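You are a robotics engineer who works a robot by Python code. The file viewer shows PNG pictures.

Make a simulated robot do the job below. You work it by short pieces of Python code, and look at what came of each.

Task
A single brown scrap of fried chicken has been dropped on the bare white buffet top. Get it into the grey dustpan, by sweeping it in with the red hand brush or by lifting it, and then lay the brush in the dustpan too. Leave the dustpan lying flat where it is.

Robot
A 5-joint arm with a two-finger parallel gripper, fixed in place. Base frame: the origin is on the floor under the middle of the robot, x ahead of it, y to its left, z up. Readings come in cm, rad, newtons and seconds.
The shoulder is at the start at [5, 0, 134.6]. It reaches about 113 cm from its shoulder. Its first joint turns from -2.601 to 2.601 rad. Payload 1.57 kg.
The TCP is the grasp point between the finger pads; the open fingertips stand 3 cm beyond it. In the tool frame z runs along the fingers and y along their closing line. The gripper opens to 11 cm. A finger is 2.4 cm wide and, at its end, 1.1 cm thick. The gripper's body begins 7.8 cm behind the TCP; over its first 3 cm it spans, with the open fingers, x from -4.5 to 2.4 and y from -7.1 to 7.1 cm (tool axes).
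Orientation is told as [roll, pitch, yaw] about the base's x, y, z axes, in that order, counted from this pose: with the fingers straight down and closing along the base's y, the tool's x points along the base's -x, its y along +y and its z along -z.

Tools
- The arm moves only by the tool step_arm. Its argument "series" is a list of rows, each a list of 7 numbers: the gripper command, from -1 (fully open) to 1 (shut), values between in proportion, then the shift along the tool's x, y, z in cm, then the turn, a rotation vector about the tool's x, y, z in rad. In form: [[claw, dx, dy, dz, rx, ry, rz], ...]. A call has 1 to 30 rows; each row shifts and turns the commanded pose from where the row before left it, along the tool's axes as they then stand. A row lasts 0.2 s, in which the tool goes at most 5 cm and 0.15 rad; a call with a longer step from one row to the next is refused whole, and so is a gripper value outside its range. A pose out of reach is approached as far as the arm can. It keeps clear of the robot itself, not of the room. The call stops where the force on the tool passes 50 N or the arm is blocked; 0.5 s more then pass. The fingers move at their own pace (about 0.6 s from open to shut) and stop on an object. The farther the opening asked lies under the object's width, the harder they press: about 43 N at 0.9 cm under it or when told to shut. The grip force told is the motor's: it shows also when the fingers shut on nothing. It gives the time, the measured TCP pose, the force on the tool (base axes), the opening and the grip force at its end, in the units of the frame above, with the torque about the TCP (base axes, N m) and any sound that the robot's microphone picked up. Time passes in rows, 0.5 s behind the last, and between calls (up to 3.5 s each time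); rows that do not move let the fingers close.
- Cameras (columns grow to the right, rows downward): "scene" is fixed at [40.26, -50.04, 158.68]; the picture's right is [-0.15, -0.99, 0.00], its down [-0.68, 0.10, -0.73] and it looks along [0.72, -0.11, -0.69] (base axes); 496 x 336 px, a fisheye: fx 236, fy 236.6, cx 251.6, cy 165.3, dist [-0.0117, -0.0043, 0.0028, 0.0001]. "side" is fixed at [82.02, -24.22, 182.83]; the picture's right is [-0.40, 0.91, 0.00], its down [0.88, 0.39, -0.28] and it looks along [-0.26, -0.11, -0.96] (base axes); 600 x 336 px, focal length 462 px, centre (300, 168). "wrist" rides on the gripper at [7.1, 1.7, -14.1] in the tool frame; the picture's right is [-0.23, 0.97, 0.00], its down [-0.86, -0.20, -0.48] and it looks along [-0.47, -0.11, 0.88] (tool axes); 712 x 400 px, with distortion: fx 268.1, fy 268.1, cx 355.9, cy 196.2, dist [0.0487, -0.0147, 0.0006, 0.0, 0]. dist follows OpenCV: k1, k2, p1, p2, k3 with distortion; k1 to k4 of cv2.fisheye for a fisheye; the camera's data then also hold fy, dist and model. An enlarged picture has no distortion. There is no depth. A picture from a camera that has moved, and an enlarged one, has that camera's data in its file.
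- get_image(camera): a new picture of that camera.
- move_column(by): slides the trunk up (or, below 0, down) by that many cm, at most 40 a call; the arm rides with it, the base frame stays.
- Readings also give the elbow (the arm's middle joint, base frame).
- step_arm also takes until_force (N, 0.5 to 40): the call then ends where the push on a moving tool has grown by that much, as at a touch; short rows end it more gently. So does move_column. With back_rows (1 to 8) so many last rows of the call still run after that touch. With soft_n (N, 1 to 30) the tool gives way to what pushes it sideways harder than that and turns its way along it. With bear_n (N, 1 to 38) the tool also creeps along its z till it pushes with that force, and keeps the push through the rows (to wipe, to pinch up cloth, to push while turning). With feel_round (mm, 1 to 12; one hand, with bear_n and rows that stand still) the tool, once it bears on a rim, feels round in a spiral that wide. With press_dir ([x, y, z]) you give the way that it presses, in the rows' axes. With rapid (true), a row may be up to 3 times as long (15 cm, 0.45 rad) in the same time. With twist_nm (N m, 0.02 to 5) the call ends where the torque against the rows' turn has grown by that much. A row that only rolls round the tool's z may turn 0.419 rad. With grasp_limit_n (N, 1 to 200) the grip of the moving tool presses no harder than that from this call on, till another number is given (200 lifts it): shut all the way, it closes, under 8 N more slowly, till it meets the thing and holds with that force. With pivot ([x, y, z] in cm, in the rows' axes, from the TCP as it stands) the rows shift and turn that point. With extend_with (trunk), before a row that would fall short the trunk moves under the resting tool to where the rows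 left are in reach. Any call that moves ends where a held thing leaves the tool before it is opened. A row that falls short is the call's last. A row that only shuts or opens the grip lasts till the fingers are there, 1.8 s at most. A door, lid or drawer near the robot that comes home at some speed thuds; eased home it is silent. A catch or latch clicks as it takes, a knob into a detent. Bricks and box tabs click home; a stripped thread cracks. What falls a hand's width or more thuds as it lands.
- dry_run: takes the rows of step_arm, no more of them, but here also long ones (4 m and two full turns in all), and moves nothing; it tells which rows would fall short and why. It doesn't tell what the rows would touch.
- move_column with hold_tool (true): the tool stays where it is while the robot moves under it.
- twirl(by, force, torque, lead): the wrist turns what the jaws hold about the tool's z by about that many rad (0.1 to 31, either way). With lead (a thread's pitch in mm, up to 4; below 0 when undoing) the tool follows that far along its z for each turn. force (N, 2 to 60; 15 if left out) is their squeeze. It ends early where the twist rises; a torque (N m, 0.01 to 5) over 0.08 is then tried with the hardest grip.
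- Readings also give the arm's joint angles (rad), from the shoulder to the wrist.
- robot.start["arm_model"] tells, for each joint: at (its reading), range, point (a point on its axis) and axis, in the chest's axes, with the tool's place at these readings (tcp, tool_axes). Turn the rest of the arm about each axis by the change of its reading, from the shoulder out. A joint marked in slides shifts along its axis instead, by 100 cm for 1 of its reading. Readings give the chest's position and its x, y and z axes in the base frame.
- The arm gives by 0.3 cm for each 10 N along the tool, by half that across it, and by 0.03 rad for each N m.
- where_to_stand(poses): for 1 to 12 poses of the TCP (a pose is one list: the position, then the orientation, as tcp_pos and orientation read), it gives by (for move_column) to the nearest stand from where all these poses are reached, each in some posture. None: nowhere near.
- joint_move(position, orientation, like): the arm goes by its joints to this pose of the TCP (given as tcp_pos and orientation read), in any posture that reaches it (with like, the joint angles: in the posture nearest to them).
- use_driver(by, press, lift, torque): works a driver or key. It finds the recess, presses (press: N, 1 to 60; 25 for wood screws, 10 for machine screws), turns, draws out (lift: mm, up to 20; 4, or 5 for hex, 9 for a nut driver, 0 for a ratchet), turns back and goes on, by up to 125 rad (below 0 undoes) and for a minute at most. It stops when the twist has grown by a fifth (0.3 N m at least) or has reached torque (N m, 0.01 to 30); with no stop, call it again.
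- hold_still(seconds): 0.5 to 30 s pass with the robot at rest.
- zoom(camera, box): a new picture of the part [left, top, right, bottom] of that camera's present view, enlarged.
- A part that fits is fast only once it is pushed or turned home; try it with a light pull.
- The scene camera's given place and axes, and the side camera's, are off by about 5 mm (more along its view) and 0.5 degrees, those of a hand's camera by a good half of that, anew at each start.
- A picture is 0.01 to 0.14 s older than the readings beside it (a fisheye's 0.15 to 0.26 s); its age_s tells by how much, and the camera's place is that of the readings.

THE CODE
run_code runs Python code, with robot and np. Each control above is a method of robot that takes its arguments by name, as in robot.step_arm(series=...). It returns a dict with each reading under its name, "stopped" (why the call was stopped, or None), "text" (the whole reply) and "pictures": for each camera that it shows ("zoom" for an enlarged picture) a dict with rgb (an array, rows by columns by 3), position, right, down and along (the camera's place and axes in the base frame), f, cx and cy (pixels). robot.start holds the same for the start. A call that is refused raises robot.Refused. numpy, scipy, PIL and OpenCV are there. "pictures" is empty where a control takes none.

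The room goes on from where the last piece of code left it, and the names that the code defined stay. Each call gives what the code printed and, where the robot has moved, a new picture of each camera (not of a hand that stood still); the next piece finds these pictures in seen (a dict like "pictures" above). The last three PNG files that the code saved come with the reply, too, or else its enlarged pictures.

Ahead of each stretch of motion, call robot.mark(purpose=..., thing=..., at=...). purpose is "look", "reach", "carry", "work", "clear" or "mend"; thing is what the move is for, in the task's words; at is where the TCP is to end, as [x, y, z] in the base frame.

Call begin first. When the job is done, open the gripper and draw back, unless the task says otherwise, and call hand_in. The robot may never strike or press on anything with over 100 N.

Request:
begin()

```text
The code runs in /workdir/runs/start0.
t: 0.0
tcp_pos: [68.06, -0.64, 110.78]
orientation: [-0.001, -0.001, 0.0]
force: [-0.2, -0.1, -0.7]
ft_torque: [0.0, 0.01, 0.01]
grip_width: 11.02
gripper_force: 0.0
joint angles: [0.01, 0.0, 0.0, 0.11, 0.0, -1.569, -0.01]
elbow: [58.31, -0.63, 134.45]
trunk travel left (down, up): [-84.1, 12.9]
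chest position: [0.1, -0.02, 134.6]
chest axes: [[1.0, -0.0002, -0.0001], [0.0002, 1.0, 0.0], [0.0001, 0.0, 1.0]]
at 0 s; pictures: scene, wrist, side
```

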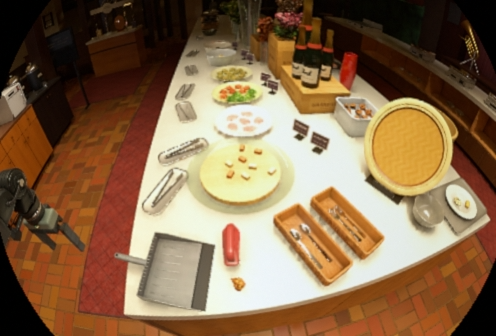

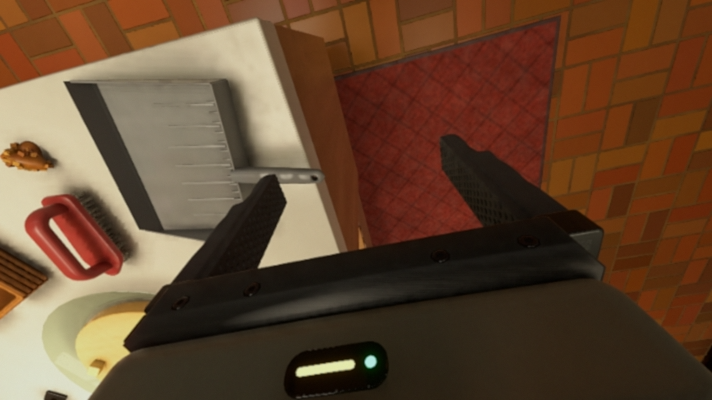

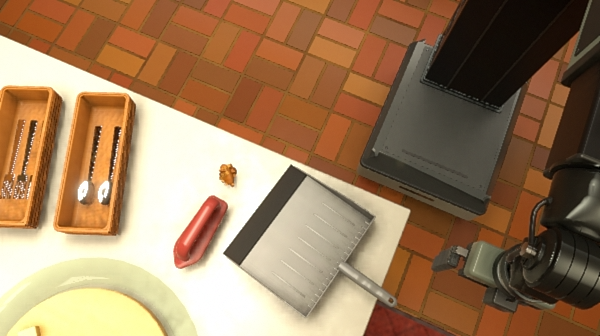

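```python
import json
from PIL import Image
s=robot.start
print({k:v for k,v in s.items() if k not in('pictures',)})
for k,p in s['pictures'].items():
    print(k,{a:b for a,b in p.items() if a!='rgb'})
z1=robot.zoom(camera='side',box=[150,140,290,290])
z2=robot.zoom(camera='side',box=[210,150,420,330])
z3=robot.zoom(camera='wrist',box=[0,120,170,300])
for z in (z1,z2,z3):
    print({a:b for a,b in z['pictures']['zoom'].items() if a!='rgb'}, z['pictures']['zoom']['rgb'].shape)
```

```text
{'stopped': None, 'text': 't: 0.0\ntcp_pos: [68.06, -0.64, 110.78]\norientation: [-0.001, -0.001, 0.0]\nforce: [-0.2, -0.1, -0.7]\nft_torque: [0.0, 0.01, 0.01]\ngrip_width: 11.02\ngripper_force: 0.0\njoint angles: [0.01, 0.0, 0.0, 0.11, 0.0, -1.569, -0.01]\nelbow: [58.31, -0.63, 134.45]\ntrunk travel left (down, up): [-84.1, 12.9]\nchest position: [0.1, -0.02, 134.6]\nchest axes: [[1.0, -0.0002, -0.0001], [0.0002, 1.0, 0.0], [0.0001, 0.0, 1.0]]', 't': 0.0, 'tcp_pos': [68.06, -0.64, 110.78], 'orientation': [-0.001, -0.001, 0.0], 'force': [-0.2, -0.1, -0.7], 'ft_torque': [0.0, 0.01, 0.01], 'grip_width': 11.02, 'gripper_force': 0.0, 'joint angles': [0.01, 0.0, 0.0, 0.11, 0.0, -1.569, -0.01], 'elbow': [58.31, -0.63, 134.45], 'trunk travel left (down, up)': [-84.1, 12.9], 'chest position': [0.1, -0.02, 134.6], 'chest axes': [[1.0, -0.0002, -0.0001], [0.0002, 1.0, 0.0], [0.0001, 0.0, 1.0]], 'arm_model': {'at': [0.011, 0.00017, 0.0, 0.10996, -0.00035, -1.56975, -0.01065], 'range': [[-2.56563, 2.56563], [0.0, 0.0], [0.0, 0.0], [0.0, 0.38397], [-2.86234, 2.86234], [-2.00713, 2.00713], [-3.00197, 3.00197]], 'point': [[4.99, 0.0, -10.98], [4.99, 0.0, 0.02], [44.99, -0.44, 0.02], [57.99, -0.58, 0.02], [57.99, -0.58, 0.02], [67.99, -0.69, 0.02], [67.99, -0.7, -6.48]], 'axis': [[0.0001, 0.0, -1.0],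 [0.0, 0.0, 0.0], [0.0, 0.0, 0.0], [0.9999, -0.011, 0.0001], [0.9999, -0.011, 0.0001], [-0.011, -0.9999, 0.0003], [0.0011, -0.0003, -1.0]], 'slides': [False, False, False, True, False, False, False], 'tcp': [68.01, -0.7, -23.78], 'tool_axes': [[-1.0, 0.0003, -0.0011], [0.0003, 1.0, -0.0003], [0.0011, -0.0003, -1.0]]}}
scene {'position': array([ 40.26, -50.04, 158.68]), 'right': array([-0.1522, -0.9884,  0.    ]), 'down': array([-0.6797,  0.1046, -0.726 ]), 'along': array([ 0.7175, -0.1105, -0.6877]), 'f': 236.0, 'cx': 251.6, 'cy': 165.3, 'fy': 236.6, 'dist': array([-0.0117, -0.0043,  0.0028,  0.0001]), 'model': 'fisheye', 'age_s': 0.244}
wrist {'position': array([ 60.91,   1.01, 124.99]), 'right': array([2.275e-01, 9.737e-01, 2.000e-04]), 'down': array([ 0.855 , -0.1998,  0.4787]), 'along': array([ 0.4662, -0.1087, -0.878 ]), 'f': 268.1, 'cx': 355.9, 'cy': 196.2, 'fy': 268.1, 'dist': array([ 0.0487, -0.0147,  0.0006,  0.    ,  0.    ]), 'model': 'radial', 'age_s': 0.074}
side {'position': array([ 82.02, -24.22, 182.83]), 'right': array([-0.4036,  0.9149,  0.    ]), 'down': array([ 0.8786,  0.3876, -0.2789]), 'along': array([-0.2551, -0.1125, -0.9603]), 'f': 461.6, 'cx': 300.0, 'cy': 168.0, 'age_s': 0.068}
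{'position': array([ 82.02, -24.22, 182.83]), 'right': array([-0.4036,  0.9149,  0.    ]), 'down': array([ 0.8786,  0.3876, -0.2789]), 'along': array([-0.2551, -0.1125, -0.9603]), 'f': 1033.9, 'cx': 479.2, 'cy': 62.7, 'age_s': 0.068} (336, 600, 3)
{'position': array([ 82.02, -24.22, 182.83]), 'right': array([-0.4036,  0.9149,  0.    ]), 'down': array([ 0.8786,  0.3876, -0.2789]), 'along': array([-0.2551, -0.1125, -0.9603]), 'f': 861.6, 'cx': 272.0, 'cy': 33.6, 'age_s': 0.068} (336, 600, 3)
{'position': array([ 60.91,   1.01, 124.99]), 'right': array([2.275e-01, 9.737e-01, 2.000e-04]), 'down': array([ 0.855 , -0.1998,  0.4787]), 'along': array([ 0.4662, -0.1087, -0.878 ]), 'f': 606.2, 'cx': 814.0, 'cy': 168.8, 'age_s': 0.074} (398, 712, 3)
at 0 s; pictures: 002_zoom.png, 003_zoom.png, 004_zoom.png
```

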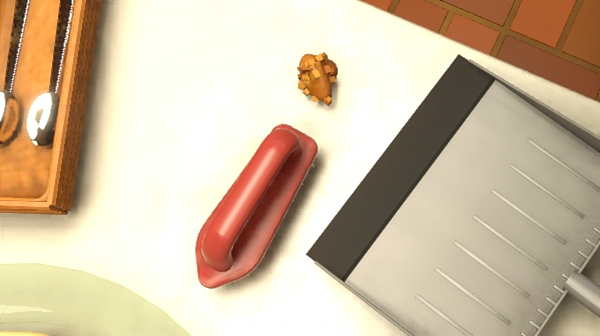

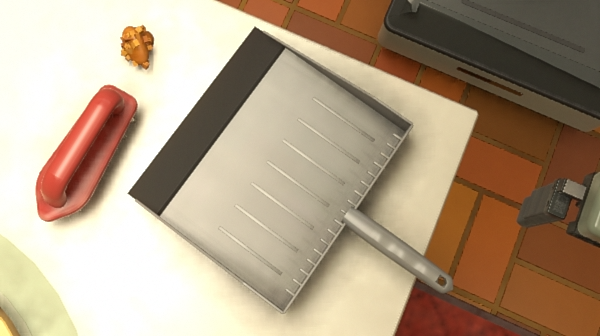

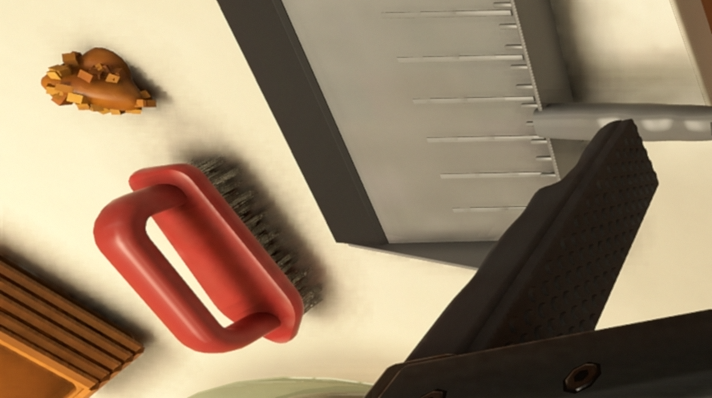

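```python
import cv2
def ray(p,u,v):
    m=p.get('model')
    if m=='fisheye':
        K=np.array([[p['f'],0,p['cx']],[0,p['fy'],p['cy']],[0,0,1.]])
        x,y=cv2.fisheye.undistortPoints(np.array([[[u,v]]],float),K,np.array(p['dist'],float))[0,0]
    elif m=='radial':
        K=np.array([[p['f'],0,p['cx']],[0,p['fy'],p['cy']],[0,0,1.]])
        x,y=cv2.undistortPoints(np.array([[[u,v]]],float),K,np.array(p['dist'],float))[0,0]
    else:
        x,y=(u-p['cx'])/p['f'],(v-p['cy'])/p.get('fy',p['f'])
    d=x*np.array(p['right'])+y*np.array(p['down'])+np.array(p['along'])
    return np.array(p['position'],float),d/np.linalg.norm(d)
def tri(*obs):
    A=np.zeros((3,3));b=np.zeros(3);rs=[]
    for p,u,v in obs:
        o,d=ray(p,u,v);M=np.eye(3)-np.outer(d,d);A+=M;b+=M@o;rs.append((o,M))
    X=np.linalg.solve(A,b)
    return X.round(2),[round(float(np.linalg.norm(M@(X-o))),2) for o,M in rs]
def onz(p,u,v,z):
    o,d=ray(p,u,v);return (o+d*(z-o[2])/d[2]).round(2)
def proj(p,X):
    X=np.atleast_2d(np.array(X,float))-p['position']
    c=np.stack([X@p['right'],X@p['down'],X@p['along']],1)
    m=p.get('model')
    K=np.array([[p['f'],0,p['cx']],[0,p.get('fy',p['f']),p['cy']],[0,0,1.]])
    if m=='fisheye':
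        return cv2.fisheye.projectPoints(c[None],np.zeros(3),np.zeros(3),K,np.array(p['dist'],float))[0].reshape(-1,2)
    return cv2.projectPoints(c,np.zeros(3),np.zeros(3),K,np.array(p.get('dist',[0]*5),float))[0].reshape(-1,2)
Z1,Z2,Z3=[z['pictures']['zoom'] for z in (z1,z2,z3)]
S0=s['pictures']
print('lip far corner',tri((Z1,307,254),(Z3,336,241)))
print('lip inner far',tri((Z1,345,281),(Z3,388,243)))
print('scrap',tri((Z1,317,78),(Z3,98,81)))
print('table corner',tri((S0['side'],410,210),(S0['wrist'],259,18),(S0['scene'],124,315)))
print('lip near corner',tri((S0['side'],291,165),(S0['wrist'],65,81),(S0['scene'],205,311)))
print('handle hole',tri((S0['side'],391,301),(S0['wrist'],314,177)))
Z4=robot.zoom(camera='scene',box=[195,215,275,305])['pictures']['zoom']
Z5=robot.zoom(camera='scene',box=[105,220,255,320])['pictures']['zoom']
Z6=robot.zoom(camera='side',box=[165,155,245,275])['pictures']['zoom']
for z in (Z4,Z5,Z6):print({a:b for a,b in z.items() if a!='rgb'}, z['rgb'].shape)
```

```text
lip far corner (array([ 79.69, -42.81,  85.09]), [0.13, 0.13])
lip inner far (array([ 80.53, -38.38,  85.6 ]), [0.17, 0.17])
scrap (array([ 64.01, -49.34,  86.16]), [0.09, 0.09])
table corner (array([ 54.81, -10.12,  83.77]), [0.08, 0.19, 0.12])
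lip near corner (array([ 56.15, -38.01,  84.66]), [0.19, 0.06, 0.14])
handle hole (array([74.81, -8.29, 90.62]), [0.03, 0.03])
{'position': array([ 40.26, -50.04, 158.68]), 'right': array([-0.1522, -0.9884,  0.    ]), 'down': array([-0.6797,  0.1046, -0.726 ]), 'along': array([ 0.7175, -0.1105, -0.6877]), 'f': 1040.0, 'cx': 334.6, 'cy': -222.6, 'age_s': 0.244} (496, 496, 3)
{'position': array([ 40.26, -50.04, 158.68]), 'right': array([-0.1522, -0.9884,  0.    ]), 'down': array([-0.6797,  0.1046, -0.726 ]), 'along': array([ 0.7175, -0.1105, -0.6877]), 'f': 547.2, 'cx': 486.7, 'cy': -72.9, 'age_s': 0.244} (496, 496, 3)
{'position': array([ 82.02, -24.22, 182.83]), 'right': array([-0.4036,  0.9149,  0.    ]), 'down': array([ 0.8786,  0.3876, -0.2789]), 'along': array([-0.2551, -0.1125, -0.9603]), 'f': 1292.4, 'cx': 566.0, 'cy': 36.4, 'age_s': 0.068} (336, 600, 3)
at 0 s; pictures: 005_zoom.png, 006_zoom.png, 007_zoom.png
```

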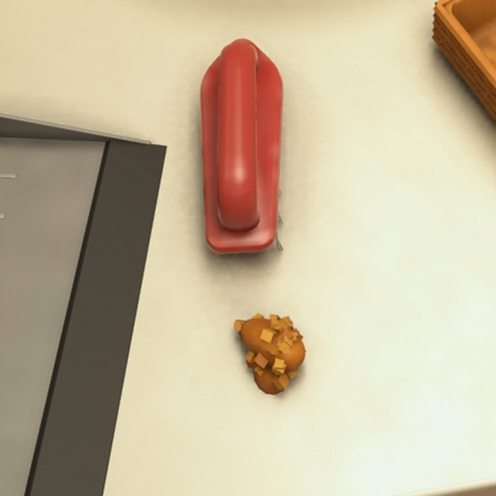

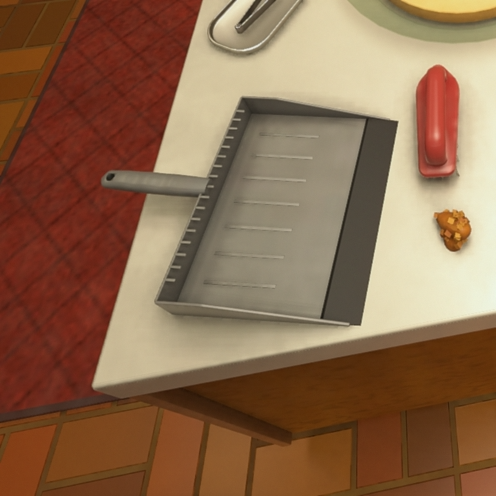

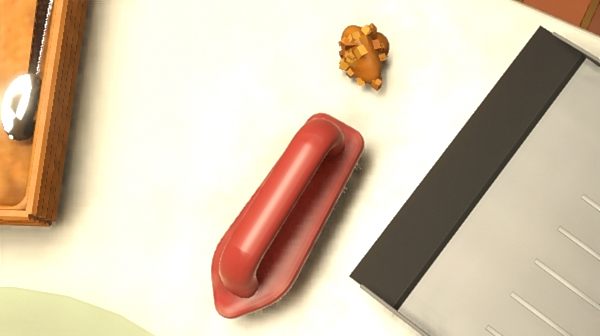

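```python
print('lip far',tri((Z6,351,276),(Z4,166,146),(Z3,336,241)))
print('lip far2',tri((Z6,351,276),(Z4,166,146)))
print('lip near',tri((Z6,541,26),(Z5,360,325),(S0['wrist'],65,81)))
print('lip inner far',tri((Z6,398,310),(Z4,107,141),(Z3,388,243)))
print('lip inner near',tri((Z6,585,57),(Z5,322,319)))
print('back far top',tri((Z5,243,97),(Z2,283,314)))
print('back near top',tri((Z5,156,302),(Z2,413,124)))
print('back near bottom',tri((Z5,177,302),(Z2,403,134)))
print('handle hole',tri((Z5,109,178),(Z2,444,283),(S0['wrist'],314,177)))
print('scrap',tri((Z6,363,56),(Z4,272,353),(Z3,98,81)))
print('brush tip',tri((Z6,222,315),(Z4,243,41),(Z3,285,340)))
for z in (85,86,87):
    print(z,[onz(Z4,*uv,z) for uv in [(272,394),(236,326),(306,350),(275,316),(247,360)]])
    print(z,[onz(Z6,*uv,z) for uv in [(348,26),(378,89),(389,46),(340,66)]])
Z7=robot.zoom(camera='wrist',box=[10,180,140,290])['pictures']['zoom']
Z8=robot.zoom(camera='wrist',box=[0,125,70,185])['pictures']['zoom']
Z9=robot.zoom(camera='side',box=[200,145,256,201])['pictures']['zoom']
for z in (Z7,Z8,Z9):print({a:b for a,b in z.items() if a in('f','cx','cy')}, z['rgb'].shape)
```

```text
lip far (array([ 79.7 , -43.08,  84.67]), [0.19, 0.22, 0.27])
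lip far2 (array([ 79.63, -43.1 ,  84.33]), [0.12, 0.12])
lip near (array([ 56.04, -38.06,  84.62]), [0.2, 0.14, 0.14])
lip inner far (array([ 80.58, -38.71,  85.07]), [0.22, 0.25, 0.32])
lip inner near (array([ 57.05, -33.84,  84.84]), [0.22, 0.22])
back far top (array([ 84.39, -22.05,  88.4 ]), [0.13, 0.13])
back near top (array([ 60.41, -16.98,  88.89]), [0.19, 0.19])
back near bottom (array([ 61.11, -17.4 ,  84.98]), [0.31, 0.31])
handle hole (array([74.8 , -8.24, 90.17]), [0.25, 0.24, 0.24])
scrap (array([ 63.91, -49.54,  85.84]), [0.22, 0.21, 0.16])
brush tip (array([ 86.01, -49.68,  87.75]), [0.12, 0.27, 0.35])
85 [array([ 61.59, -49.31,  85.  ]), array([ 65.96, -47.4 ,  85.  ]), array([ 63.8 , -51.78,  85.  ]), array([ 66.18, -50.02,  85.  ]), array([ 63.79, -47.93,  85.  ])]
85 [array([ 62.2 , -51.78,  85.  ]), array([ 65.85, -47.36,  85.  ]), array([ 62.37, -48.1 ,  85.  ]), array([ 65.38, -50.9 ,  85.  ])]
86 [array([ 61.3 , -49.32,  86.  ]), array([ 65.61, -47.43,  86.  ]), array([ 63.48, -51.76,  86.  ]), array([ 65.83, -50.02,  86.  ]), array([ 63.47, -47.96,  86.  ])]
86 [array([ 62.4, -51.5,  86. ]), array([ 66.01, -47.12,  86.  ]), array([ 62.57, -47.86,  86.  ]), array([ 65.55, -50.62,  86.  ])]
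87 [array([ 61.01, -49.33,  87.  ]), array([ 65.26, -47.47,  87.  ]), array([ 63.16, -51.74,  87.  ]), array([ 65.48, -50.02,  87.  ]), array([ 63.15, -47.99,  87.  ])]
87 [array([ 62.61, -51.22,  87.  ]), array([ 66.18, -46.89,  87.  ]), array([ 62.77, -47.61,  87.  ]), array([ 65.72, -50.35,  87.  ])]
{'f': 996.1, 'cx': 1337.6, 'cy': 58.9} (398, 712, 3)
{'f': 1838.9, 'cx': 2469.5, 'cy': 472.7} (398, 712, 3)
{'f': 2769.5, 'cx': 732.0, 'cy': 138.0} (336, 600, 3)
at 0 s; pictures: 008_zoom.png, 009_zoom.png, 010_zoom.png
```

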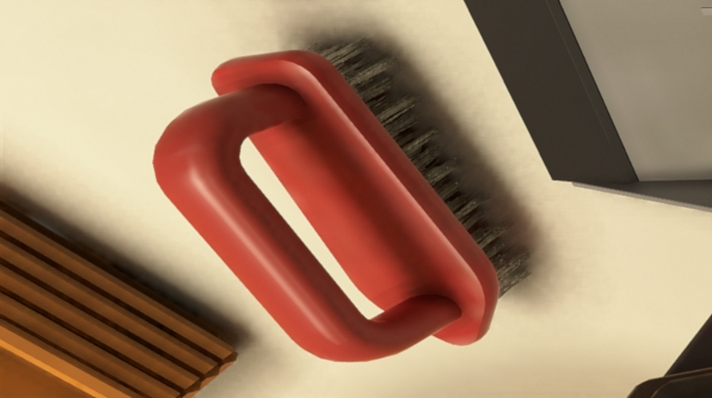

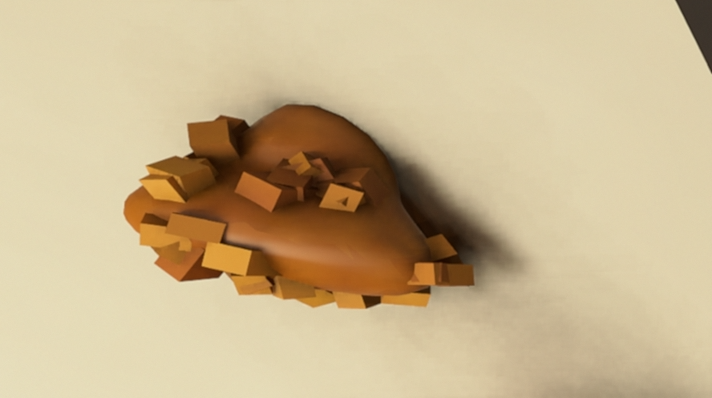

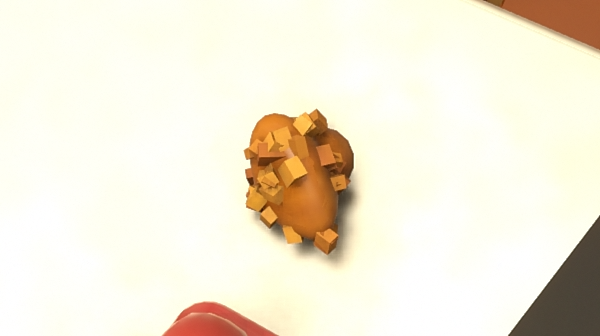

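```python
from scipy.spatial.transform import Rotation as Rot
R0=np.diag([-1.,1,-1])
def Rof(rpy): return Rot.from_euler('xyz',rpy).as_matrix()@R0
def plane(p,a,b):
    o,d1=ray(p,*a);_,d2=ray(p,*b);n=np.cross(d1,d2);n/=np.linalg.norm(n);return n,n@o
pl=[plane(Z7,(200,183),(305,310)),plane(Z6,(298,158),(245,245)),plane(Z4,(238,70),(238,180))]
for x in (74,78,82):
    A=np.array([n[1:] for n,_ in pl]);b=np.array([c-n[0]*x for n,c in pl])
    sol=np.linalg.lstsq(A,b,rcond=None)[0];print(x,sol.round(2),(A@sol-b).round(2))
for z in (88,):
    print([onz(Z4,*uv,z) for uv in [(208,248),(275,244),(200,90),(283,88),(243,41)]])
print(robot.where_to_stand(poses=[[63.9,-49.5,87.8,0,0,0.7],[78,-49,93,0,0,0],[66,-24,88.5,0,0,0.5],[72,-31,100,0,0,-0.2]])['text'])
for dz in (2,4,6,8,12):
    print(dz,robot.dry_run(series=[[-1,4,-49,dz,0,0,-0.7]])['text'])
```

```text
74 [-48.65  92.37] [-0.02  0.05  0.04]
78 [-48.99  92.41] [-0.03  0.07  0.05]
82 [-49.32  92.45] [-0.03  0.08  0.06]
[array([ 70.06, -46.07,  88.  ]), array([ 69.64, -50.52,  88.  ]), array([ 81.84, -46.23,  88.  ]), array([ 81.05, -52.4 ,  88.  ]), array([ 85.55, -49.79,  88.  ])]
by: None
2 would fall short: row 1 (row 1: the arm can't take that pose from this posture; short by 40.6 cm and 0.576 rad; no clear posture reaches the last pose from here; with extend_with the robot looks for a place from which the rows are in reach)
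4 would fall short: row 1 (row 1: the arm can't take that pose from this posture; short by 45.6 cm and 0.646 rad; no clear posture reaches the last pose from here; with extend_with the robot looks for a place from which the rows are in reach)
6 would fall short: row 1 (row 1: the arm can't take that pose from this posture; short by 48.2 cm and 0.681 rad; no clear posture reaches the last pose from here; with extend_with the robot looks for a place from which the rows are in reach)
8 would fall short: row 1 (row 1: the arm can't take that pose from this posture; short by 48.6 cm and 0.681 rad; no clear posture reaches the last pose from here; with extend_with the robot looks for a place from which the rows are in reach)
12 would fall short: row 1 (row 1: the arm can't take that pose from this posture; short by 50.1 cm and 0.681 rad; no clear posture reaches the last pose from here; with extend_with the robot looks for a place from which the rows are in reach)
at 0 s; pictures: scene, wrist, side
```

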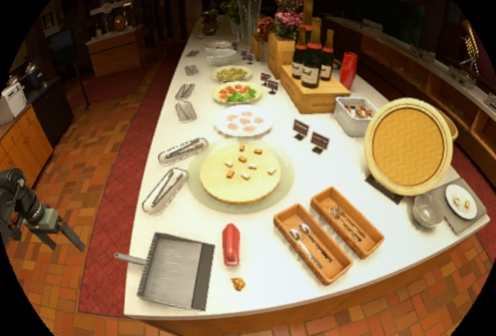

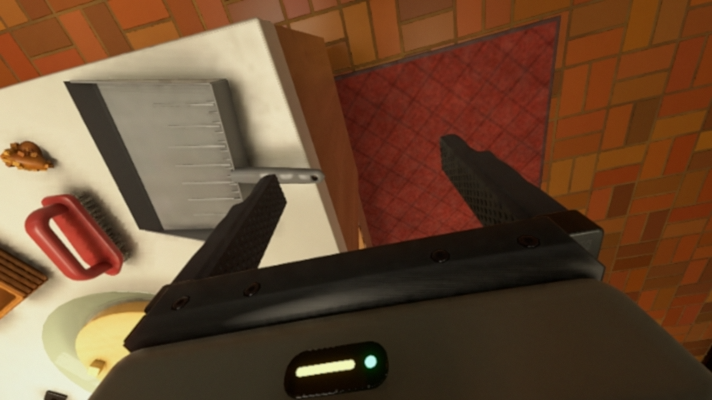

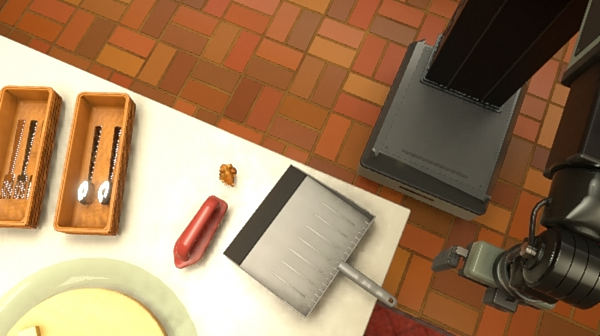

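```python
for row in ([-1,4,-49,0,0,0,0],[-1,4,-49,0,0,0,-0.7],[-1,4,-49,0,0,0,0.7],[-1,0,0,1,0,0,0],[-1,0,0,2,0,0,0],[-1,0,0,4,0,0,0],[-1,0,0,8,0,0,0],[-1,0,0,20,0,0,0],[-1,0,0,-4,0,0,0],[-1,-10,-49,0,0,0,0]):
    print(row,robot.dry_run(series=[row])['text'])
for p in ([63.9,-49.5,87.8,0,0,0.7],[63.9,-49.5,87.8,0,0,0.],[78,-49,93,0,0,0],[66,-24,88.5,0,0,0.5],[72,-31,100,0,0,-0.2],[72,-31,110,0,0,-0.2]):
    print(p,robot.where_to_stand(poses=[p])['text'])
```

```text
[-1, 4, -49, 0, 0, 0, 0] every row is in reach
[-1, 4, -49, 0, 0, 0, -0.7] every row is in reach
[-1, 4, -49, 0, 0, 0, 0.7] every row is in reach
[-1, 0, 0, 1, 0, 0, 0] would fall short: row 1 (row 1: the arm can't take that pose from this posture; short by 1.0 cm and 0.0 rad; no clear posture reaches the last pose from here; with extend_with the robot looks for a place from which the rows are in reach)
[-1, 0, 0, 2, 0, 0, 0] would fall short: row 1 (row 1: the arm can't take that pose from this posture; short by 2.0 cm and 0.0 rad; no clear posture reaches the last pose from here; with extend_with the robot looks for a place from which the rows are in reach)
[-1, 0, 0, 4, 0, 0, 0] would fall short: row 1 (row 1: the arm can't take that pose from this posture; short by 3.9 cm and 0.0 rad; no clear posture reaches the last pose from here; with extend_with the robot looks for a place from which the rows are in reach)
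[-1, 0, 0, 8, 0, 0, 0] would fall short: row 1 (row 1: the arm can't take that pose from this posture; short by 7.9 cm and 0.0 rad; no clear posture reaches the last pose from here; with extend_with the robot looks for a place from which the rows are in reach)
[-1, 0, 0, 20, 0, 0, 0] would fall short: row 1 (row 1: the arm can't take that pose from this posture; short by 19.9 cm and 0.0 rad; the last pose is in reach with the trunk moved by -20.0 cm; with extend_with the robot looks for a place from which the rows are in reach)
[-1, 0, 0, -4, 0, 0, 0] would fall short: row 1 (row 1: the arm can't take that pose from this posture; short by 4.1 cm and 0.0 rad; no clear posture reaches the last pose from here; with extend_with the robot looks for a place from which the rows are in reach)
[-1, -10, -49, 0, 0, 0, 0] every row is in reach
[63.9, -49.5, 87.8, 0, 0, 0.7] by: None
[63.9, -49.5, 87.8, 0, 0, 0.0] by: None
[78, -49, 93, 0, 0, 0] by: None
[66, -24, 88.5, 0, 0, 0.5] by: None
[72, -31, 100, 0, 0, -0.2] by: None
[72, -31, 110, 0, 0, -0.2] by: None
at 0 s; pictures: scene, wrist, side
```

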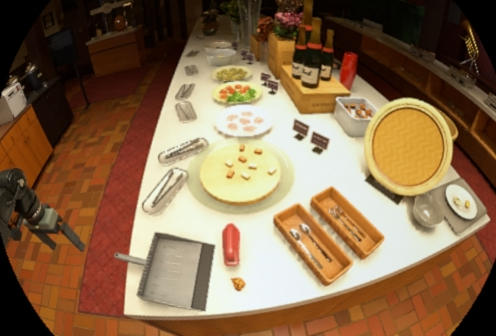

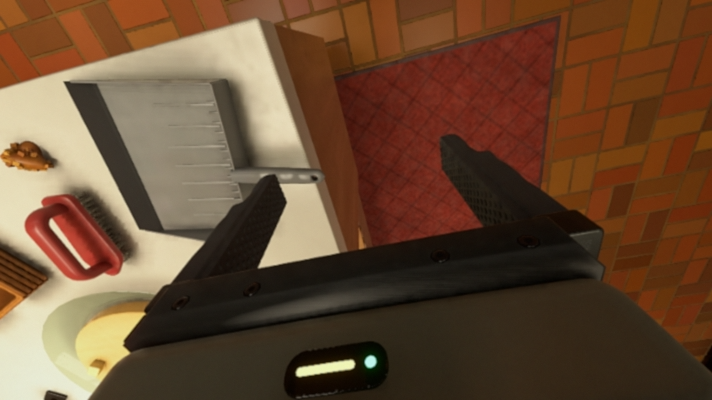

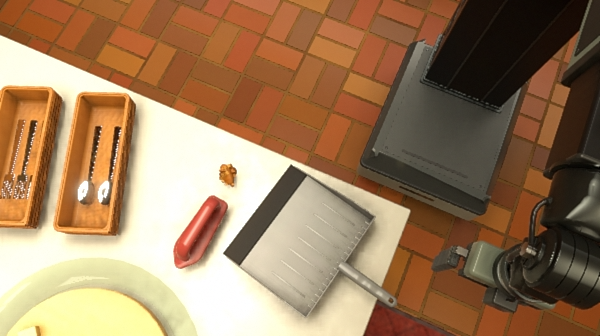

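```python
def claw(w): return float(np.clip(1-2*w/11.0,-1,1))
def rows_to(cur,xy,yaw,w0,w1,vmax=4.0,amax=0.12,nmin=2):
    p0=np.array(cur['tcp_pos'],float);Ra=Rof(cur['orientation']);Rb=Rof([0,0,yaw])
    p1=np.array([xy[0],xy[1],p0[2]])
    rv=Rot.from_matrix(Ra.T@Rb).as_rotvec()
    n=int(max(nmin,np.ceil(1.5*np.linalg.norm(p1-p0)/vmax),np.ceil(1.5*np.linalg.norm(rv)/amax)))
    t=np.linspace(0,1,n+1);sm=3*t**2-2*t**3
    rows=[]
    for i in range(n):
        Ri=Ra@Rot.from_rotvec(rv*sm[i]).as_matrix();ds=sm[i+1]-sm[i]
        d=Ri.T@((p1-p0)*ds)
        g=1.0 if w1 is None else claw(w1)
        rows.append([g,*map(float,d),*map(float,rv*ds)])
    return rows
def brief(r):
    print({k:r.get(k) for k in('stopped','t','tcp_pos','orientation','force','ft_torque','grip_width','gripper_force','joint angles')})
    if 'sound' in r['text']: print(r['text'])
g=onz(Z9,302,172,85.8);print(g)
cur=robot.start
rows=rows_to(cur,(63.85,-49.5),0.75,11,7.5,vmax=4.6)
print(len(rows),robot.dry_run(series=rows)['text'])
robot.mark(purpose='reach',thing='scrap of fried chicken',at=[63.85,-49.5,87.9])
cur=robot.step_arm(series=rows);print(cur['text'])
```

```text
[ 63.73 -49.37  85.8 ]
16 every row is in reach
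t: 1.6
tcp_pos: [66.97, -14.15, 110.86]
orientation: [0.004, 0.0, 0.207]
force: [0.4, 0.2, -0.4]
ft_torque: [-0.01, 0.01, 0.0]
grip_width: 7.52
gripper_force: 0.0
joint angles: [0.229, 0.0, 0.0, 0.115, 0.005, -1.573, -0.435]
elbow: [57.11, -12.14, 134.44]
out of reach, approached as far as the arm can: row 6 (row 6: the arm can't take that pose from this posture; short by 2.1 cm and 0.035 rad)
joints allow a turn about the tool's z of: [3.316, -2.443]
trunk travel left (down, up): [-84.1, 12.9]
chest position: [0.1, 0.02, 134.6]
chest axes: [[1.0, -0.0002, -0.0001], [0.0002, 1.0, -0.0003], [0.0001, 0.0003, 1.0]]
at 2 s; pictures: scene, wrist, side
```

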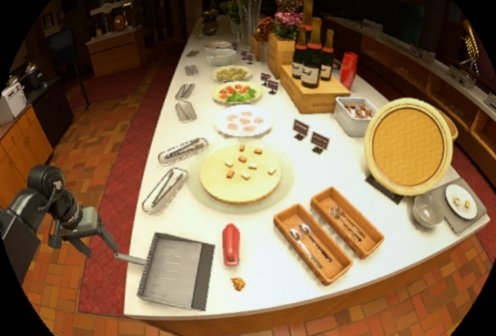

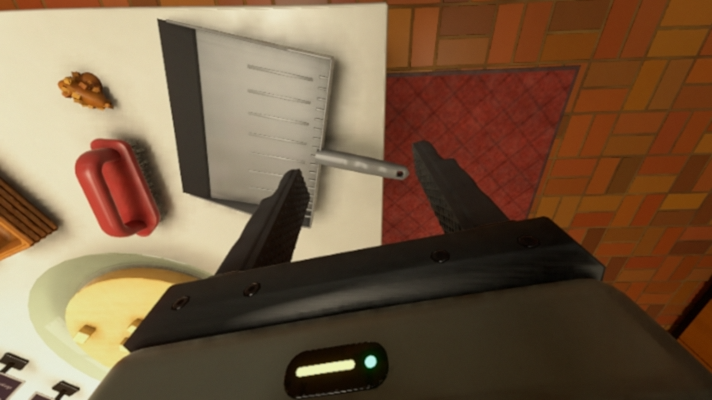

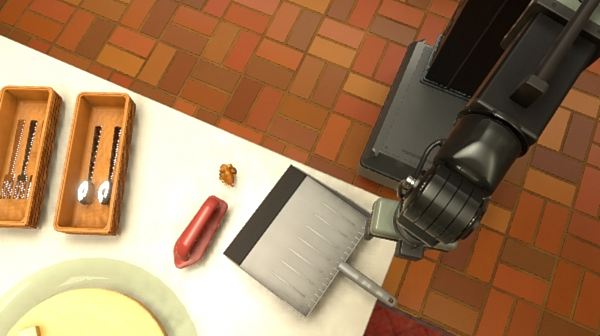

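```python
W1=seen['wrist']
print({a:b for a,b in W1.items() if a!='rgb'})
print(np.round(rows,3)[:8])
rows2=rows_to(cur,(63.85,-49.5),0.75,7.5,7.5,vmax=3.0)
print(len(rows2),robot.dry_run(series=rows2)['text'])
print(np.round(rows2,3))
Y1=robot.zoom(camera='wrist',box=[45,55,135,125])['pictures']['zoom']
Y2=robot.zoom(camera='wrist',box=[60,125,220,250])['pictures']['zoom']
```

```text
{'position': array([ 59.49, -14.15, 124.98]), 'right': array([0.023 , 0.9997, 0.004 ]), 'down': array([ 0.8781, -0.0221,  0.4779]), 'along': array([ 0.4778, -0.0074, -0.8784]), 'f': 268.1, 'cx': 355.9, 'cy': 196.2, 'fy': 268.1, 'dist': array([ 0.0487, -0.0147,  0.0006,  0.    ,  0.    ]), 'model': 'radial', 'age_s': 0.066}
[[-3.640e-01  4.700e-02 -5.490e-01  1.000e-03 -0.000e+00  0.000e+00
  -8.000e-03]
 [-3.640e-01  1.470e-01 -1.550e+00  1.000e-03 -0.000e+00  0.000e+00
  -2.400e-02]
 [-3.640e-01  2.850e-01 -2.402e+00  2.000e-03 -0.000e+00  0.000e+00
  -3.700e-02]
 [-3.640e-01  4.850e-01 -3.099e+00  2.000e-03 -0.000e+00  0.000e+00
  -4.800e-02]
 [-3.640e-01  7.490e-01 -3.635e+00  3.000e-03 -0.000e+00  0.000e+00
  -5.700e-02]
 [-3.640e-01  1.065e+00 -4.003e+00  3.000e-03 -0.000e+00  0.000e+00
  -6.300e-02]
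 [-3.640e-01  1.407e+00 -4.201e+00  2.000e-03 -0.000e+00  0.000e+00
  -6.800e-02]
 [-3.640e-01  1.743e+00 -4.228e+00  2.000e-03 -0.000e+00  0.000e+00
  -7.000e-02]]
18 would fall short: row 8, 14 (row 8: the arm can't take that pose from this posture; short by 2.0 cm and 0.035 rad; no clear posture reaches the last pose from here; with extend_with the robot looks for a place from which the rows are in reach)
[[-3.640e-01  9.200e-02 -3.030e-01 -1.000e-03  0.000e+00  0.000e+00
  -5.000e-03]
 [-3.640e-01  2.660e-01 -8.600e-01 -3.000e-03  0.000e+00  0.000e+00
  -1.400e-02]
 [-3.640e-01  4.360e-01 -1.343e+00 -5.000e-03  0.000e+00  0.000e+00
  -2.200e-02]
 [-3.640e-01  6.090e-01 -1.747e+00 -7.000e-03  0.000e+00  0.000e+00
  -2.800e-02]
 [-3.640e-01  7.880e-01 -2.070e+00 -7.000e-03  0.000e+00  0.000e+00
  -3.400e-02]
 [-3.640e-01  9.700e-01 -2.312e+00 -8.000e-03  0.000e+00  0.000e+00
  -3.800e-02]
 [-3.640e-01  1.151e+00 -2.471e+00 -8.000e-03  0.000e+00  0.000e+00
  -4.200e-02]
 [-3.640e-01  1.320e+00 -2.551e+00 -7.000e-03  0.000e+00  0.000e+00
  -4.400e-02]
 [-3.640e-01  1.467e+00 -2.554e+00 -6.000e-03  0.000e+00  0.000e+00
  -4.500e-02]
 [-3.640e-01  1.581e+00 -2.485e+00 -5.000e-03  0.000e+00  0.000e+00
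  -4.500e-02]
 [-3.640e-01  1.649e+00 -2.351e+00 -4.000e-03  0.000e+00  0.000e+00
  -4.400e-02]
 [-3.640e-01  1.662e+00 -2.161e+00 -3.000e-03  0.000e+00  0.000e+00
  -4.200e-02]
 [-3.640e-01  1.610e+00 -1.922e+00 -2.000e-03  0.000e+00  0.000e+00
  -3.800e-02]
 [-3.640e-01  1.486e+00 -1.642e+00 -1.000e-03  0.000e+00  0.000e+00
  -3.400e-02]
 [-3.640e-01  1.287e+00 -1.329e+00 -1.000e-03  0.000e+00  0.000e+00
  -2.800e-02]
 [-3.640e-01  1.011e+00 -9.860e-01 -0.000e+00  0.000e+00  0.000e+00
  -2.200e-02]
 [-3.640e-01  6.580e-01 -6.150e-01 -0.000e+00  0.000e+00  0.000e+00
  -1.400e-02]
 [-3.640e-01  2.340e-01 -2.130e-01 -0.000e+00  0.000e+00  0.000e+00
  -5.000e-03]]
at 2 s; pictures: scene, wrist, side, 039_zoom.png, 040_zoom.png
```

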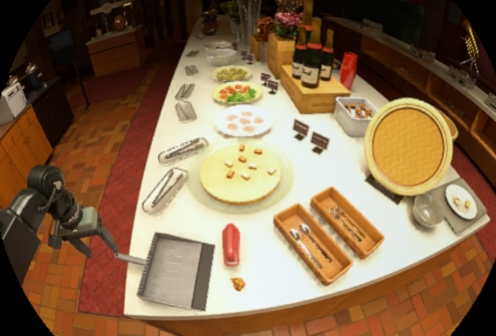

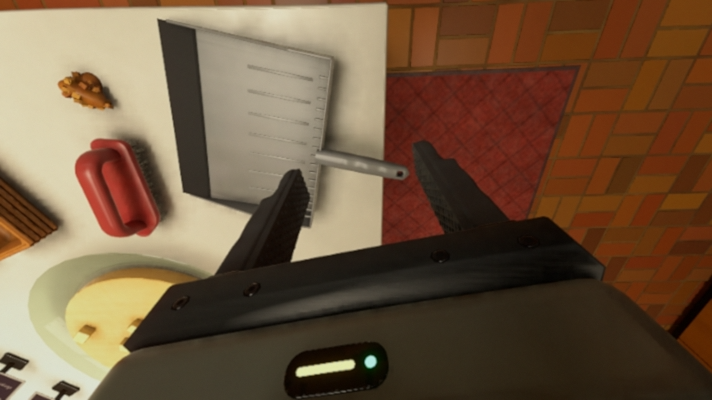

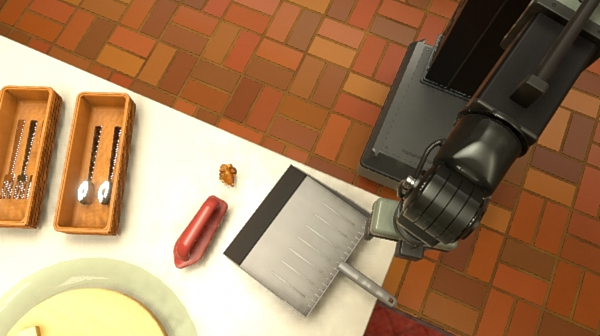

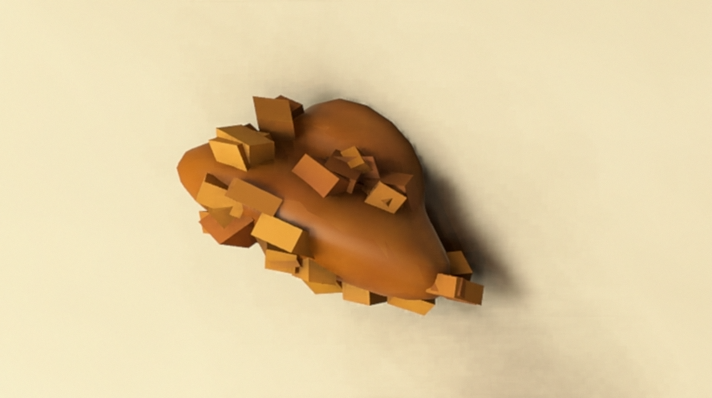

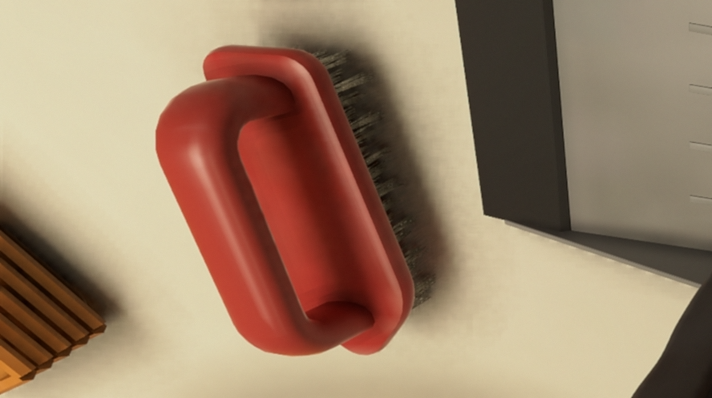

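```python
def flat_rows(cur,xy,yaw,g,vmax=4.0,amax=0.12,nmin=2,dz=0.,tilt=(0,0)):
    p0=np.array(cur['tcp_pos'][:2],float);y0=cur['orientation'][2]
    D=np.array(xy,float)-p0;dy=yaw-y0
    n=int(max(nmin,np.ceil(1.5*np.linalg.norm(D)/vmax),np.ceil(1.5*abs(dy)/amax)))
    t=np.linspace(0,1,n+1);sm=3*t**2-2*t**3
    rows=[]
    for i in range(n):
        ds=sm[i+1]-sm[i];d=Rof([0,0,y0+dy*sm[i]]).T@np.array([*(D*ds),0])
        rows.append([g,float(d[0]),float(d[1]),dz*ds,tilt[0]*(i==0),tilt[1]*(i==0),float(-dy*ds)])
    return rows
for vm in (4.6,4,3,2):
    r=flat_rows(cur,(63.85,-49.5),0.75,claw(7.5),vmax=vm)
    print(vm,len(r),robot.dry_run(series=r)['text'][:120])
for dz in (-0.3,-0.2,-0.1,-0.05,0.05,0.1,0.2,0.3):
    r=flat_rows(cur,(63.85,-49.5),0.75,claw(7.5),vmax=4,dz=dz)
    print(dz,len(r),robot.dry_run(series=r)['text'][:120])
for dz in (-0.8,-0.5,-0.3,-0.2,-0.1,-0.05,0.05,0.1,0.2,0.3,0.5,0.8):
    print('pure',dz,robot.dry_run(series=[[0,0,0,dz,0,0,0],[0,0,-3,0,0,0,0]])['text'][:120])
```

```text
4.6 12 every row is in reach
4 14 would fall short: row 12 (row 12: the arm can't take that pose from this posture; short by 1.2 cm and 0.017 rad; no clea
3 18 would fall short: row 12 (row 12: the arm can't take that pose from this posture; short by 1.9 cm and 0.035 rad; no clea
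2 27 would fall short: row 12 (row 12: the arm can't take that pose from this posture; short by 2.0 cm and 0.035 rad; no clea
-0.3 14 would fall short: row 7, 13 (row 7: the arm can't take that pose from this posture; short by 2.0 cm and 0.035 rad; no cl
-0.2 14 would fall short: row 8 (row 8: the arm can't take that pose from this posture; short by 4.0 cm and 0.052 rad; no clear 
-0.1 14 would fall short: row 8 (row 8: the arm can't take that pose from this posture; short by 2.0 cm and 0.035 rad; no clear 
-0.05 14 would fall short: row 8 (row 8: the arm can't take that pose from this posture; short by 1.0 cm and 0.017 rad; no clear 
0.05 14 would fall short: row 13 (row 13: the arm can't take that pose from this posture; short by 0.8 cm and 0.017 rad; no clea
0.1 14 would fall short: row 14 (row 14: the arm can't take that pose from this posture; short by 0.7 cm and 0.0 rad; no clear 
0.2 14 every row is in reach
0.3 14 every row is in reach
pure -0.8 would fall short: row 1 (row 1: the arm can't take that pose from this posture; short by 0.9 cm and 0.0 rad; no clear po
pure -0.5 would fall short: row 1 (row 1: the arm can't take that pose from this posture; short by 0.6 cm and 0.0 rad; no clear po
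pure -0.3 would fall short: row 1 (row 1: the arm can't take that pose from this posture; short by 0.4 cm and 0.0 rad; no clear po
pure -0.2 would fall short: row 1 (row 1: the arm can't take that pose from this posture; short by 0.3 cm and 0.0 rad; no clear po
pure -0.1 would fall short: row 2 (row 2: the arm can't take that pose from this posture; short by 2.0 cm and 0.0 rad; no clear po
pure -0.05 every row is in reach
pure 0.05 every row is in reach
pure 0.1 every row is in reach
pure 0.2 every row is in reach
pure 0.3 every row is in reach
pure 0.5 would fall short: row 1 (row 1: the arm can't take that pose from this posture; short by 0.4 cm and 0.0 rad; no clear po
pure 0.8 would fall short: row 1 (row 1: the arm can't take that pose from this posture; short by 0.7 cm and 0.0 rad; no clear po
at 2 s; pictures: scene, wrist, side
```

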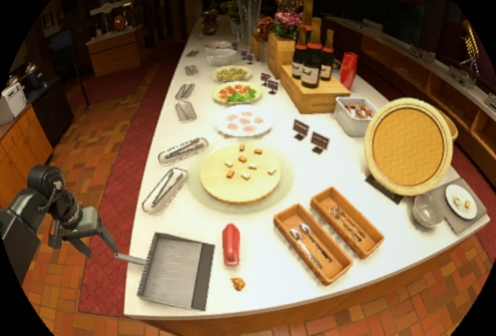

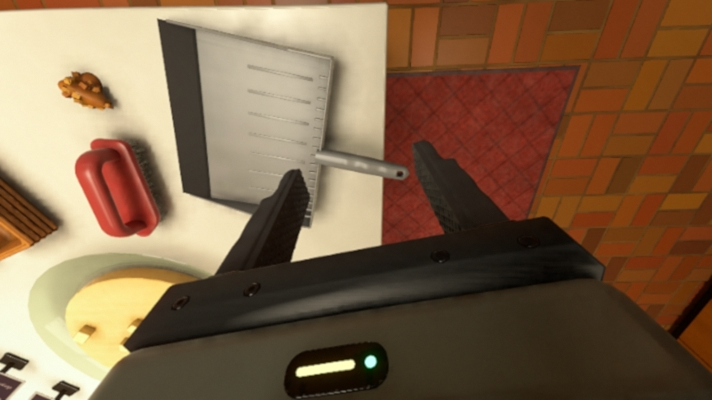

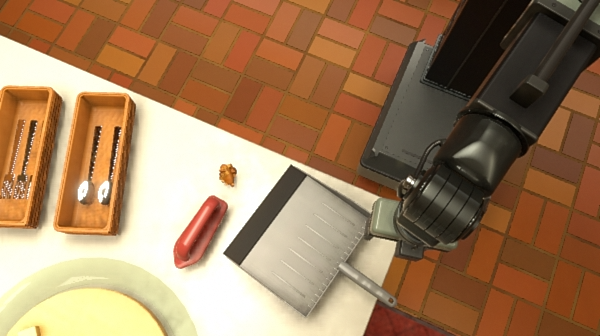

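```python
def ok(rows): return robot.dry_run(series=rows)['text'].startswith('every row')
def tuned(rows,verbose=True):
    rows=np.array(rows,float);L=np.hypot(rows[:,1],rows[:,2]);fr=L/L.sum() if L.sum()>0 else L
    # height offset of the commanded pose
    offs=[o for o in np.arange(-0.45,0.46,0.05) if ok([[rows[0,0],0,0,float(o),0,0,0],[rows[0,0],0,-2.5,0,0,0,0]])]
    o=float(np.mean(offs)) if offs else 0.
    def mk(sl):
        r=rows.copy();r[0,3]+=o;r[:,3]+=sl*fr;return r.tolist()
    good=[sl for sl in np.arange(-0.5,0.51,0.05) if ok(mk(sl))]
    if verbose: print('offs',np.round(offs,2),'slopes',np.round(good,2))
    assert good
    return mk(float(np.median(good)))
r=tuned(flat_rows(cur,(63.85,-49.5),0.75,claw(7.5),vmax=4))
assert ok(r)
robot.mark(purpose='reach',thing='scrap of fried chicken',at=[63.85,-49.5,87.9])
cur=robot.step_arm(series=r);print(cur['text'])
```

```text
offs [-0.15 -0.05 -0.    0.05  0.1   0.15  0.2   0.25  0.3   0.35  0.4 ] slopes [-0.    0.05  0.1   0.15  0.2   0.25  0.3   0.35]
t: 4.9
tcp_pos: [63.58, -49.46, 110.8]
orientation: [0.005, -0.001, 0.745]
force: [-0.6, 1.1, 1.2]
ft_torque: [0.02, -0.03, -0.01]
grip_width: 7.52
gripper_force: 0.1
joint angles: [0.702, 0.0, 0.0, 0.248, 0.002, -1.576, -1.445]
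elbow: [56.1, -43.15, 134.55]
joints allow a turn about the tool's z of: [4.363, -1.571]
trunk travel left (down, up): [-84.1, 12.9]
chest position: [0.1, -0.01, 134.6]
chest axes: [[1.0, -0.0002, -0.0001], [0.0002, 1.0, -0.0001], [0.0001, 0.0001, 1.0]]
at 5 s; pictures: scene, wrist, side
```

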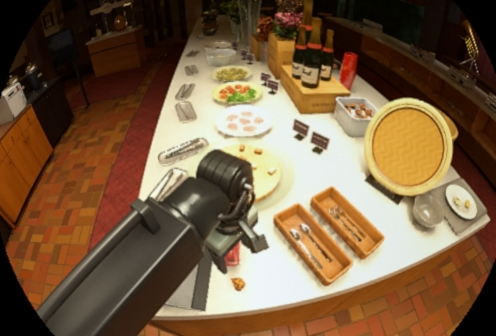

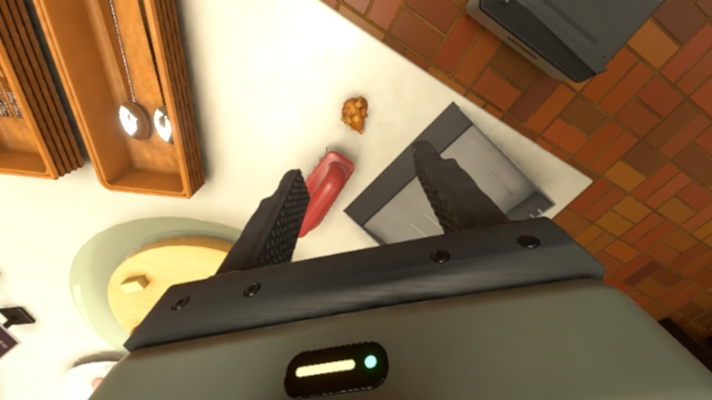

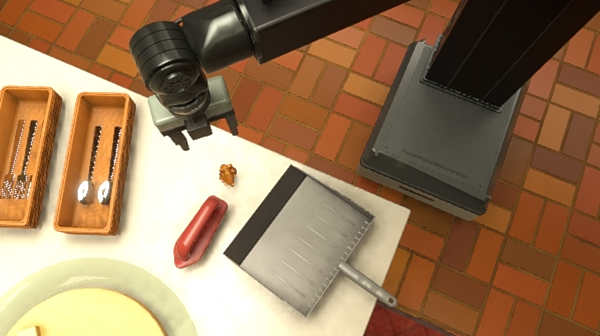

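```python
W2=seen['wrist']
Y3=robot.zoom(camera='wrist',box=[322,81,388,147])['pictures']['zoom']
Y4=robot.zoom(camera='wrist',box=[290,90,480,250])['pictures']['zoom']
for z in (Y1,Y3,Y4):print({a:b for a,b in z.items() if a!='rgb'})
```

```text
{'position': array([ 59.49, -14.15, 124.98]), 'right': array([0.023 , 0.9997, 0.004 ]), 'down': array([ 0.8781, -0.0221,  0.4779]), 'along': array([ 0.4778, -0.0074, -0.8784]), 'f': 1561.5, 'cx': 1851.5, 'cy': 798.1, 'age_s': 0.066}
{'position': array([ 57.19, -53.23, 125.01]), 'right': array([-0.4922,  0.8705,  0.0055]), 'down': array([0.766 , 0.4301, 0.4779]), 'along': array([ 0.4136,  0.2393, -0.8784]), 'f': 1633.3, 'cx': 361.4, 'cy': 696.5, 'age_s': 0.092}
{'position': array([ 57.19, -53.23, 125.01]), 'right': array([-0.4922,  0.8705,  0.0055]), 'down': array([0.766 , 0.4301, 0.4779]), 'along': array([ 0.4136,  0.2393, -0.8784]), 'f': 669.8, 'cx': 284.5, 'cy': 263.5, 'age_s': 0.092}
at 5 s; pictures: 110_zoom.png, 111_zoom.png
```

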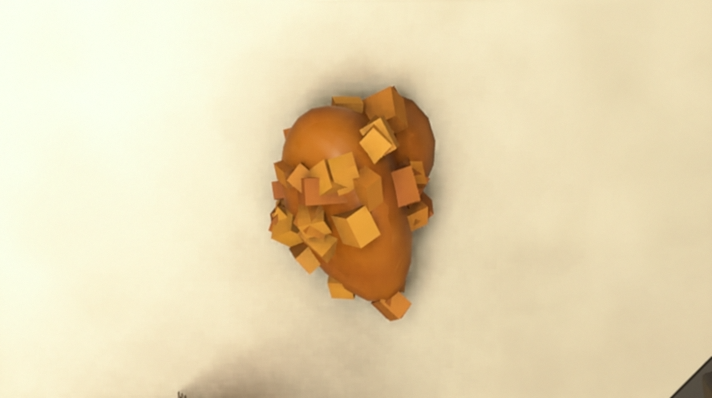

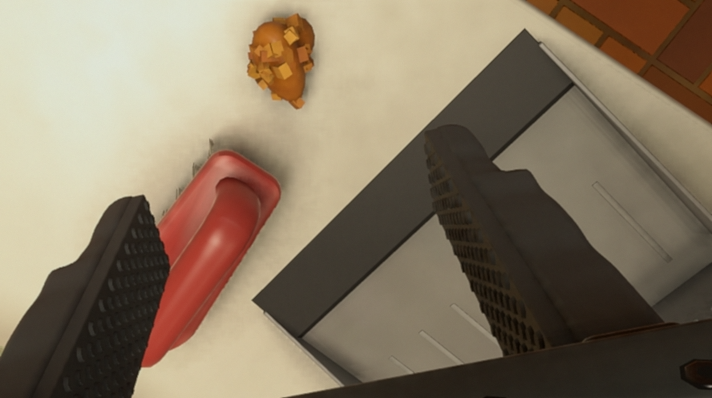

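```python
print('lip far',tri((Y4,251,300),(Y2,484,214),(Z7,552,180)))
print('lip near',tri((Y4,524,29),(W1,157,19),(S0['wrist'],65,81)))
print('lip inner far',tri((Y4,300,338),(Y2,570,231),(Z7,638,181)))
print('end crumb',tri((Y3,396,305),(Y1,455,289),(Z8,440,274)), tri((Y3,396,305),(Z9,328,240)))
print('top crumb',tri((Y3,362,227),(Y1,277,231),(Z8,227,258)), tri((Y3,362,227),(Z9,293,168)))
print('orange crumb',tri((Y3,405,186),(Y1,315,174),(Z8,258,190)), tri((Y3,405,186),(Z9,325,155)))
def tool(X,c=None):
    c=c or cur;return (Rof(c['orientation']).T@(np.array(X)-c['tcp_pos'])).round(2)
for nm,uv,z in [('top',(330,107),86.8),('left',(271,215),86),('left2',(283,150),86.5),('right lobe',(436,145),85.6),('right',(433,212),85.6),('bottom',(375,300),86),('centre',(355,190),86)]:
    X=onz(Y3,*uv,z);print(nm,X,tool(X))
```

```text
lip far (array([ 79.82, -42.95,  84.99]), [0.09, 0.09, 0.14])
lip near (array([ 56.1 , -37.94,  85.  ]), [0.09, 0.15, 0.17])
lip inner far (array([ 80.67, -38.49,  85.41]), [0.08, 0.08, 0.11])
end crumb (array([ 65.85, -47.25,  86.43]), [0.13, 0.1, 0.16]) (array([ 65.73, -47.23,  86.42]), [0.01, 0.01])
top crumb (array([ 64.26, -49.06,  88.29]), [0.09, 0.09, 0.15]) (array([ 64.19, -49.06,  88.32]), [0.02, 0.02])
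orange crumb (array([ 63.19, -48.55,  87.28]), [0.09, 0.09, 0.15]) (array([ 63.11, -48.52,  87.25]), [0.0, 0.0])
top [ 62.52 -50.78  86.8 ] [ 1.7  -0.37 24.  ]
left [ 65.42 -50.77  86.  ] [-0.44 -2.33 24.79]
left2 [ 63.9  -51.24  86.5 ] [ 1.   -1.65 24.29]
right lobe [ 62.21 -48.16  85.6 ] [ 0.15  1.76 25.21]
right [ 63.56 -47.44  85.6 ] [-1.33  1.37 25.21]
bottom [ 65.96 -47.65  86.  ] [-2.95 -0.41 24.8 ]
centre [ 63.95 -49.33  86.  ] [-0.34 -0.28 24.8 ]
at 5 s; pictures: none, as the robot has not moved
```

```python
robot.mark(purpose='reach',thing='scrap of fried chicken',at=[63.6,-49.45,88.4])
cur=robot.move_column(by=-22.4);print(cur['text'])
```

```text
t: 7.7
tcp_pos: [63.67, -49.56, 88.42]
orientation: [0.005, -0.001, 0.745]
force: [-0.4, 0.3, -0.1]
ft_torque: [0.04, -0.01, 0.01]
grip_width: 7.52
gripper_force: 0.2
joint angles: [0.702, 0.0, 0.0, 0.248, 0.0, -1.576, -1.445]
elbow: [55.91, -43.34, 112.25]
trunk travel left (down, up): [-61.7, 35.3]
chest position: [0.08, 0.0, 112.27]
chest axes: [[1.0, -0.0001, -0.0001], [0.0001, 1.0, 0.0], [0.0001, 0.0, 1.0]]
at 8 s; pictures: scene, wrist, side
```

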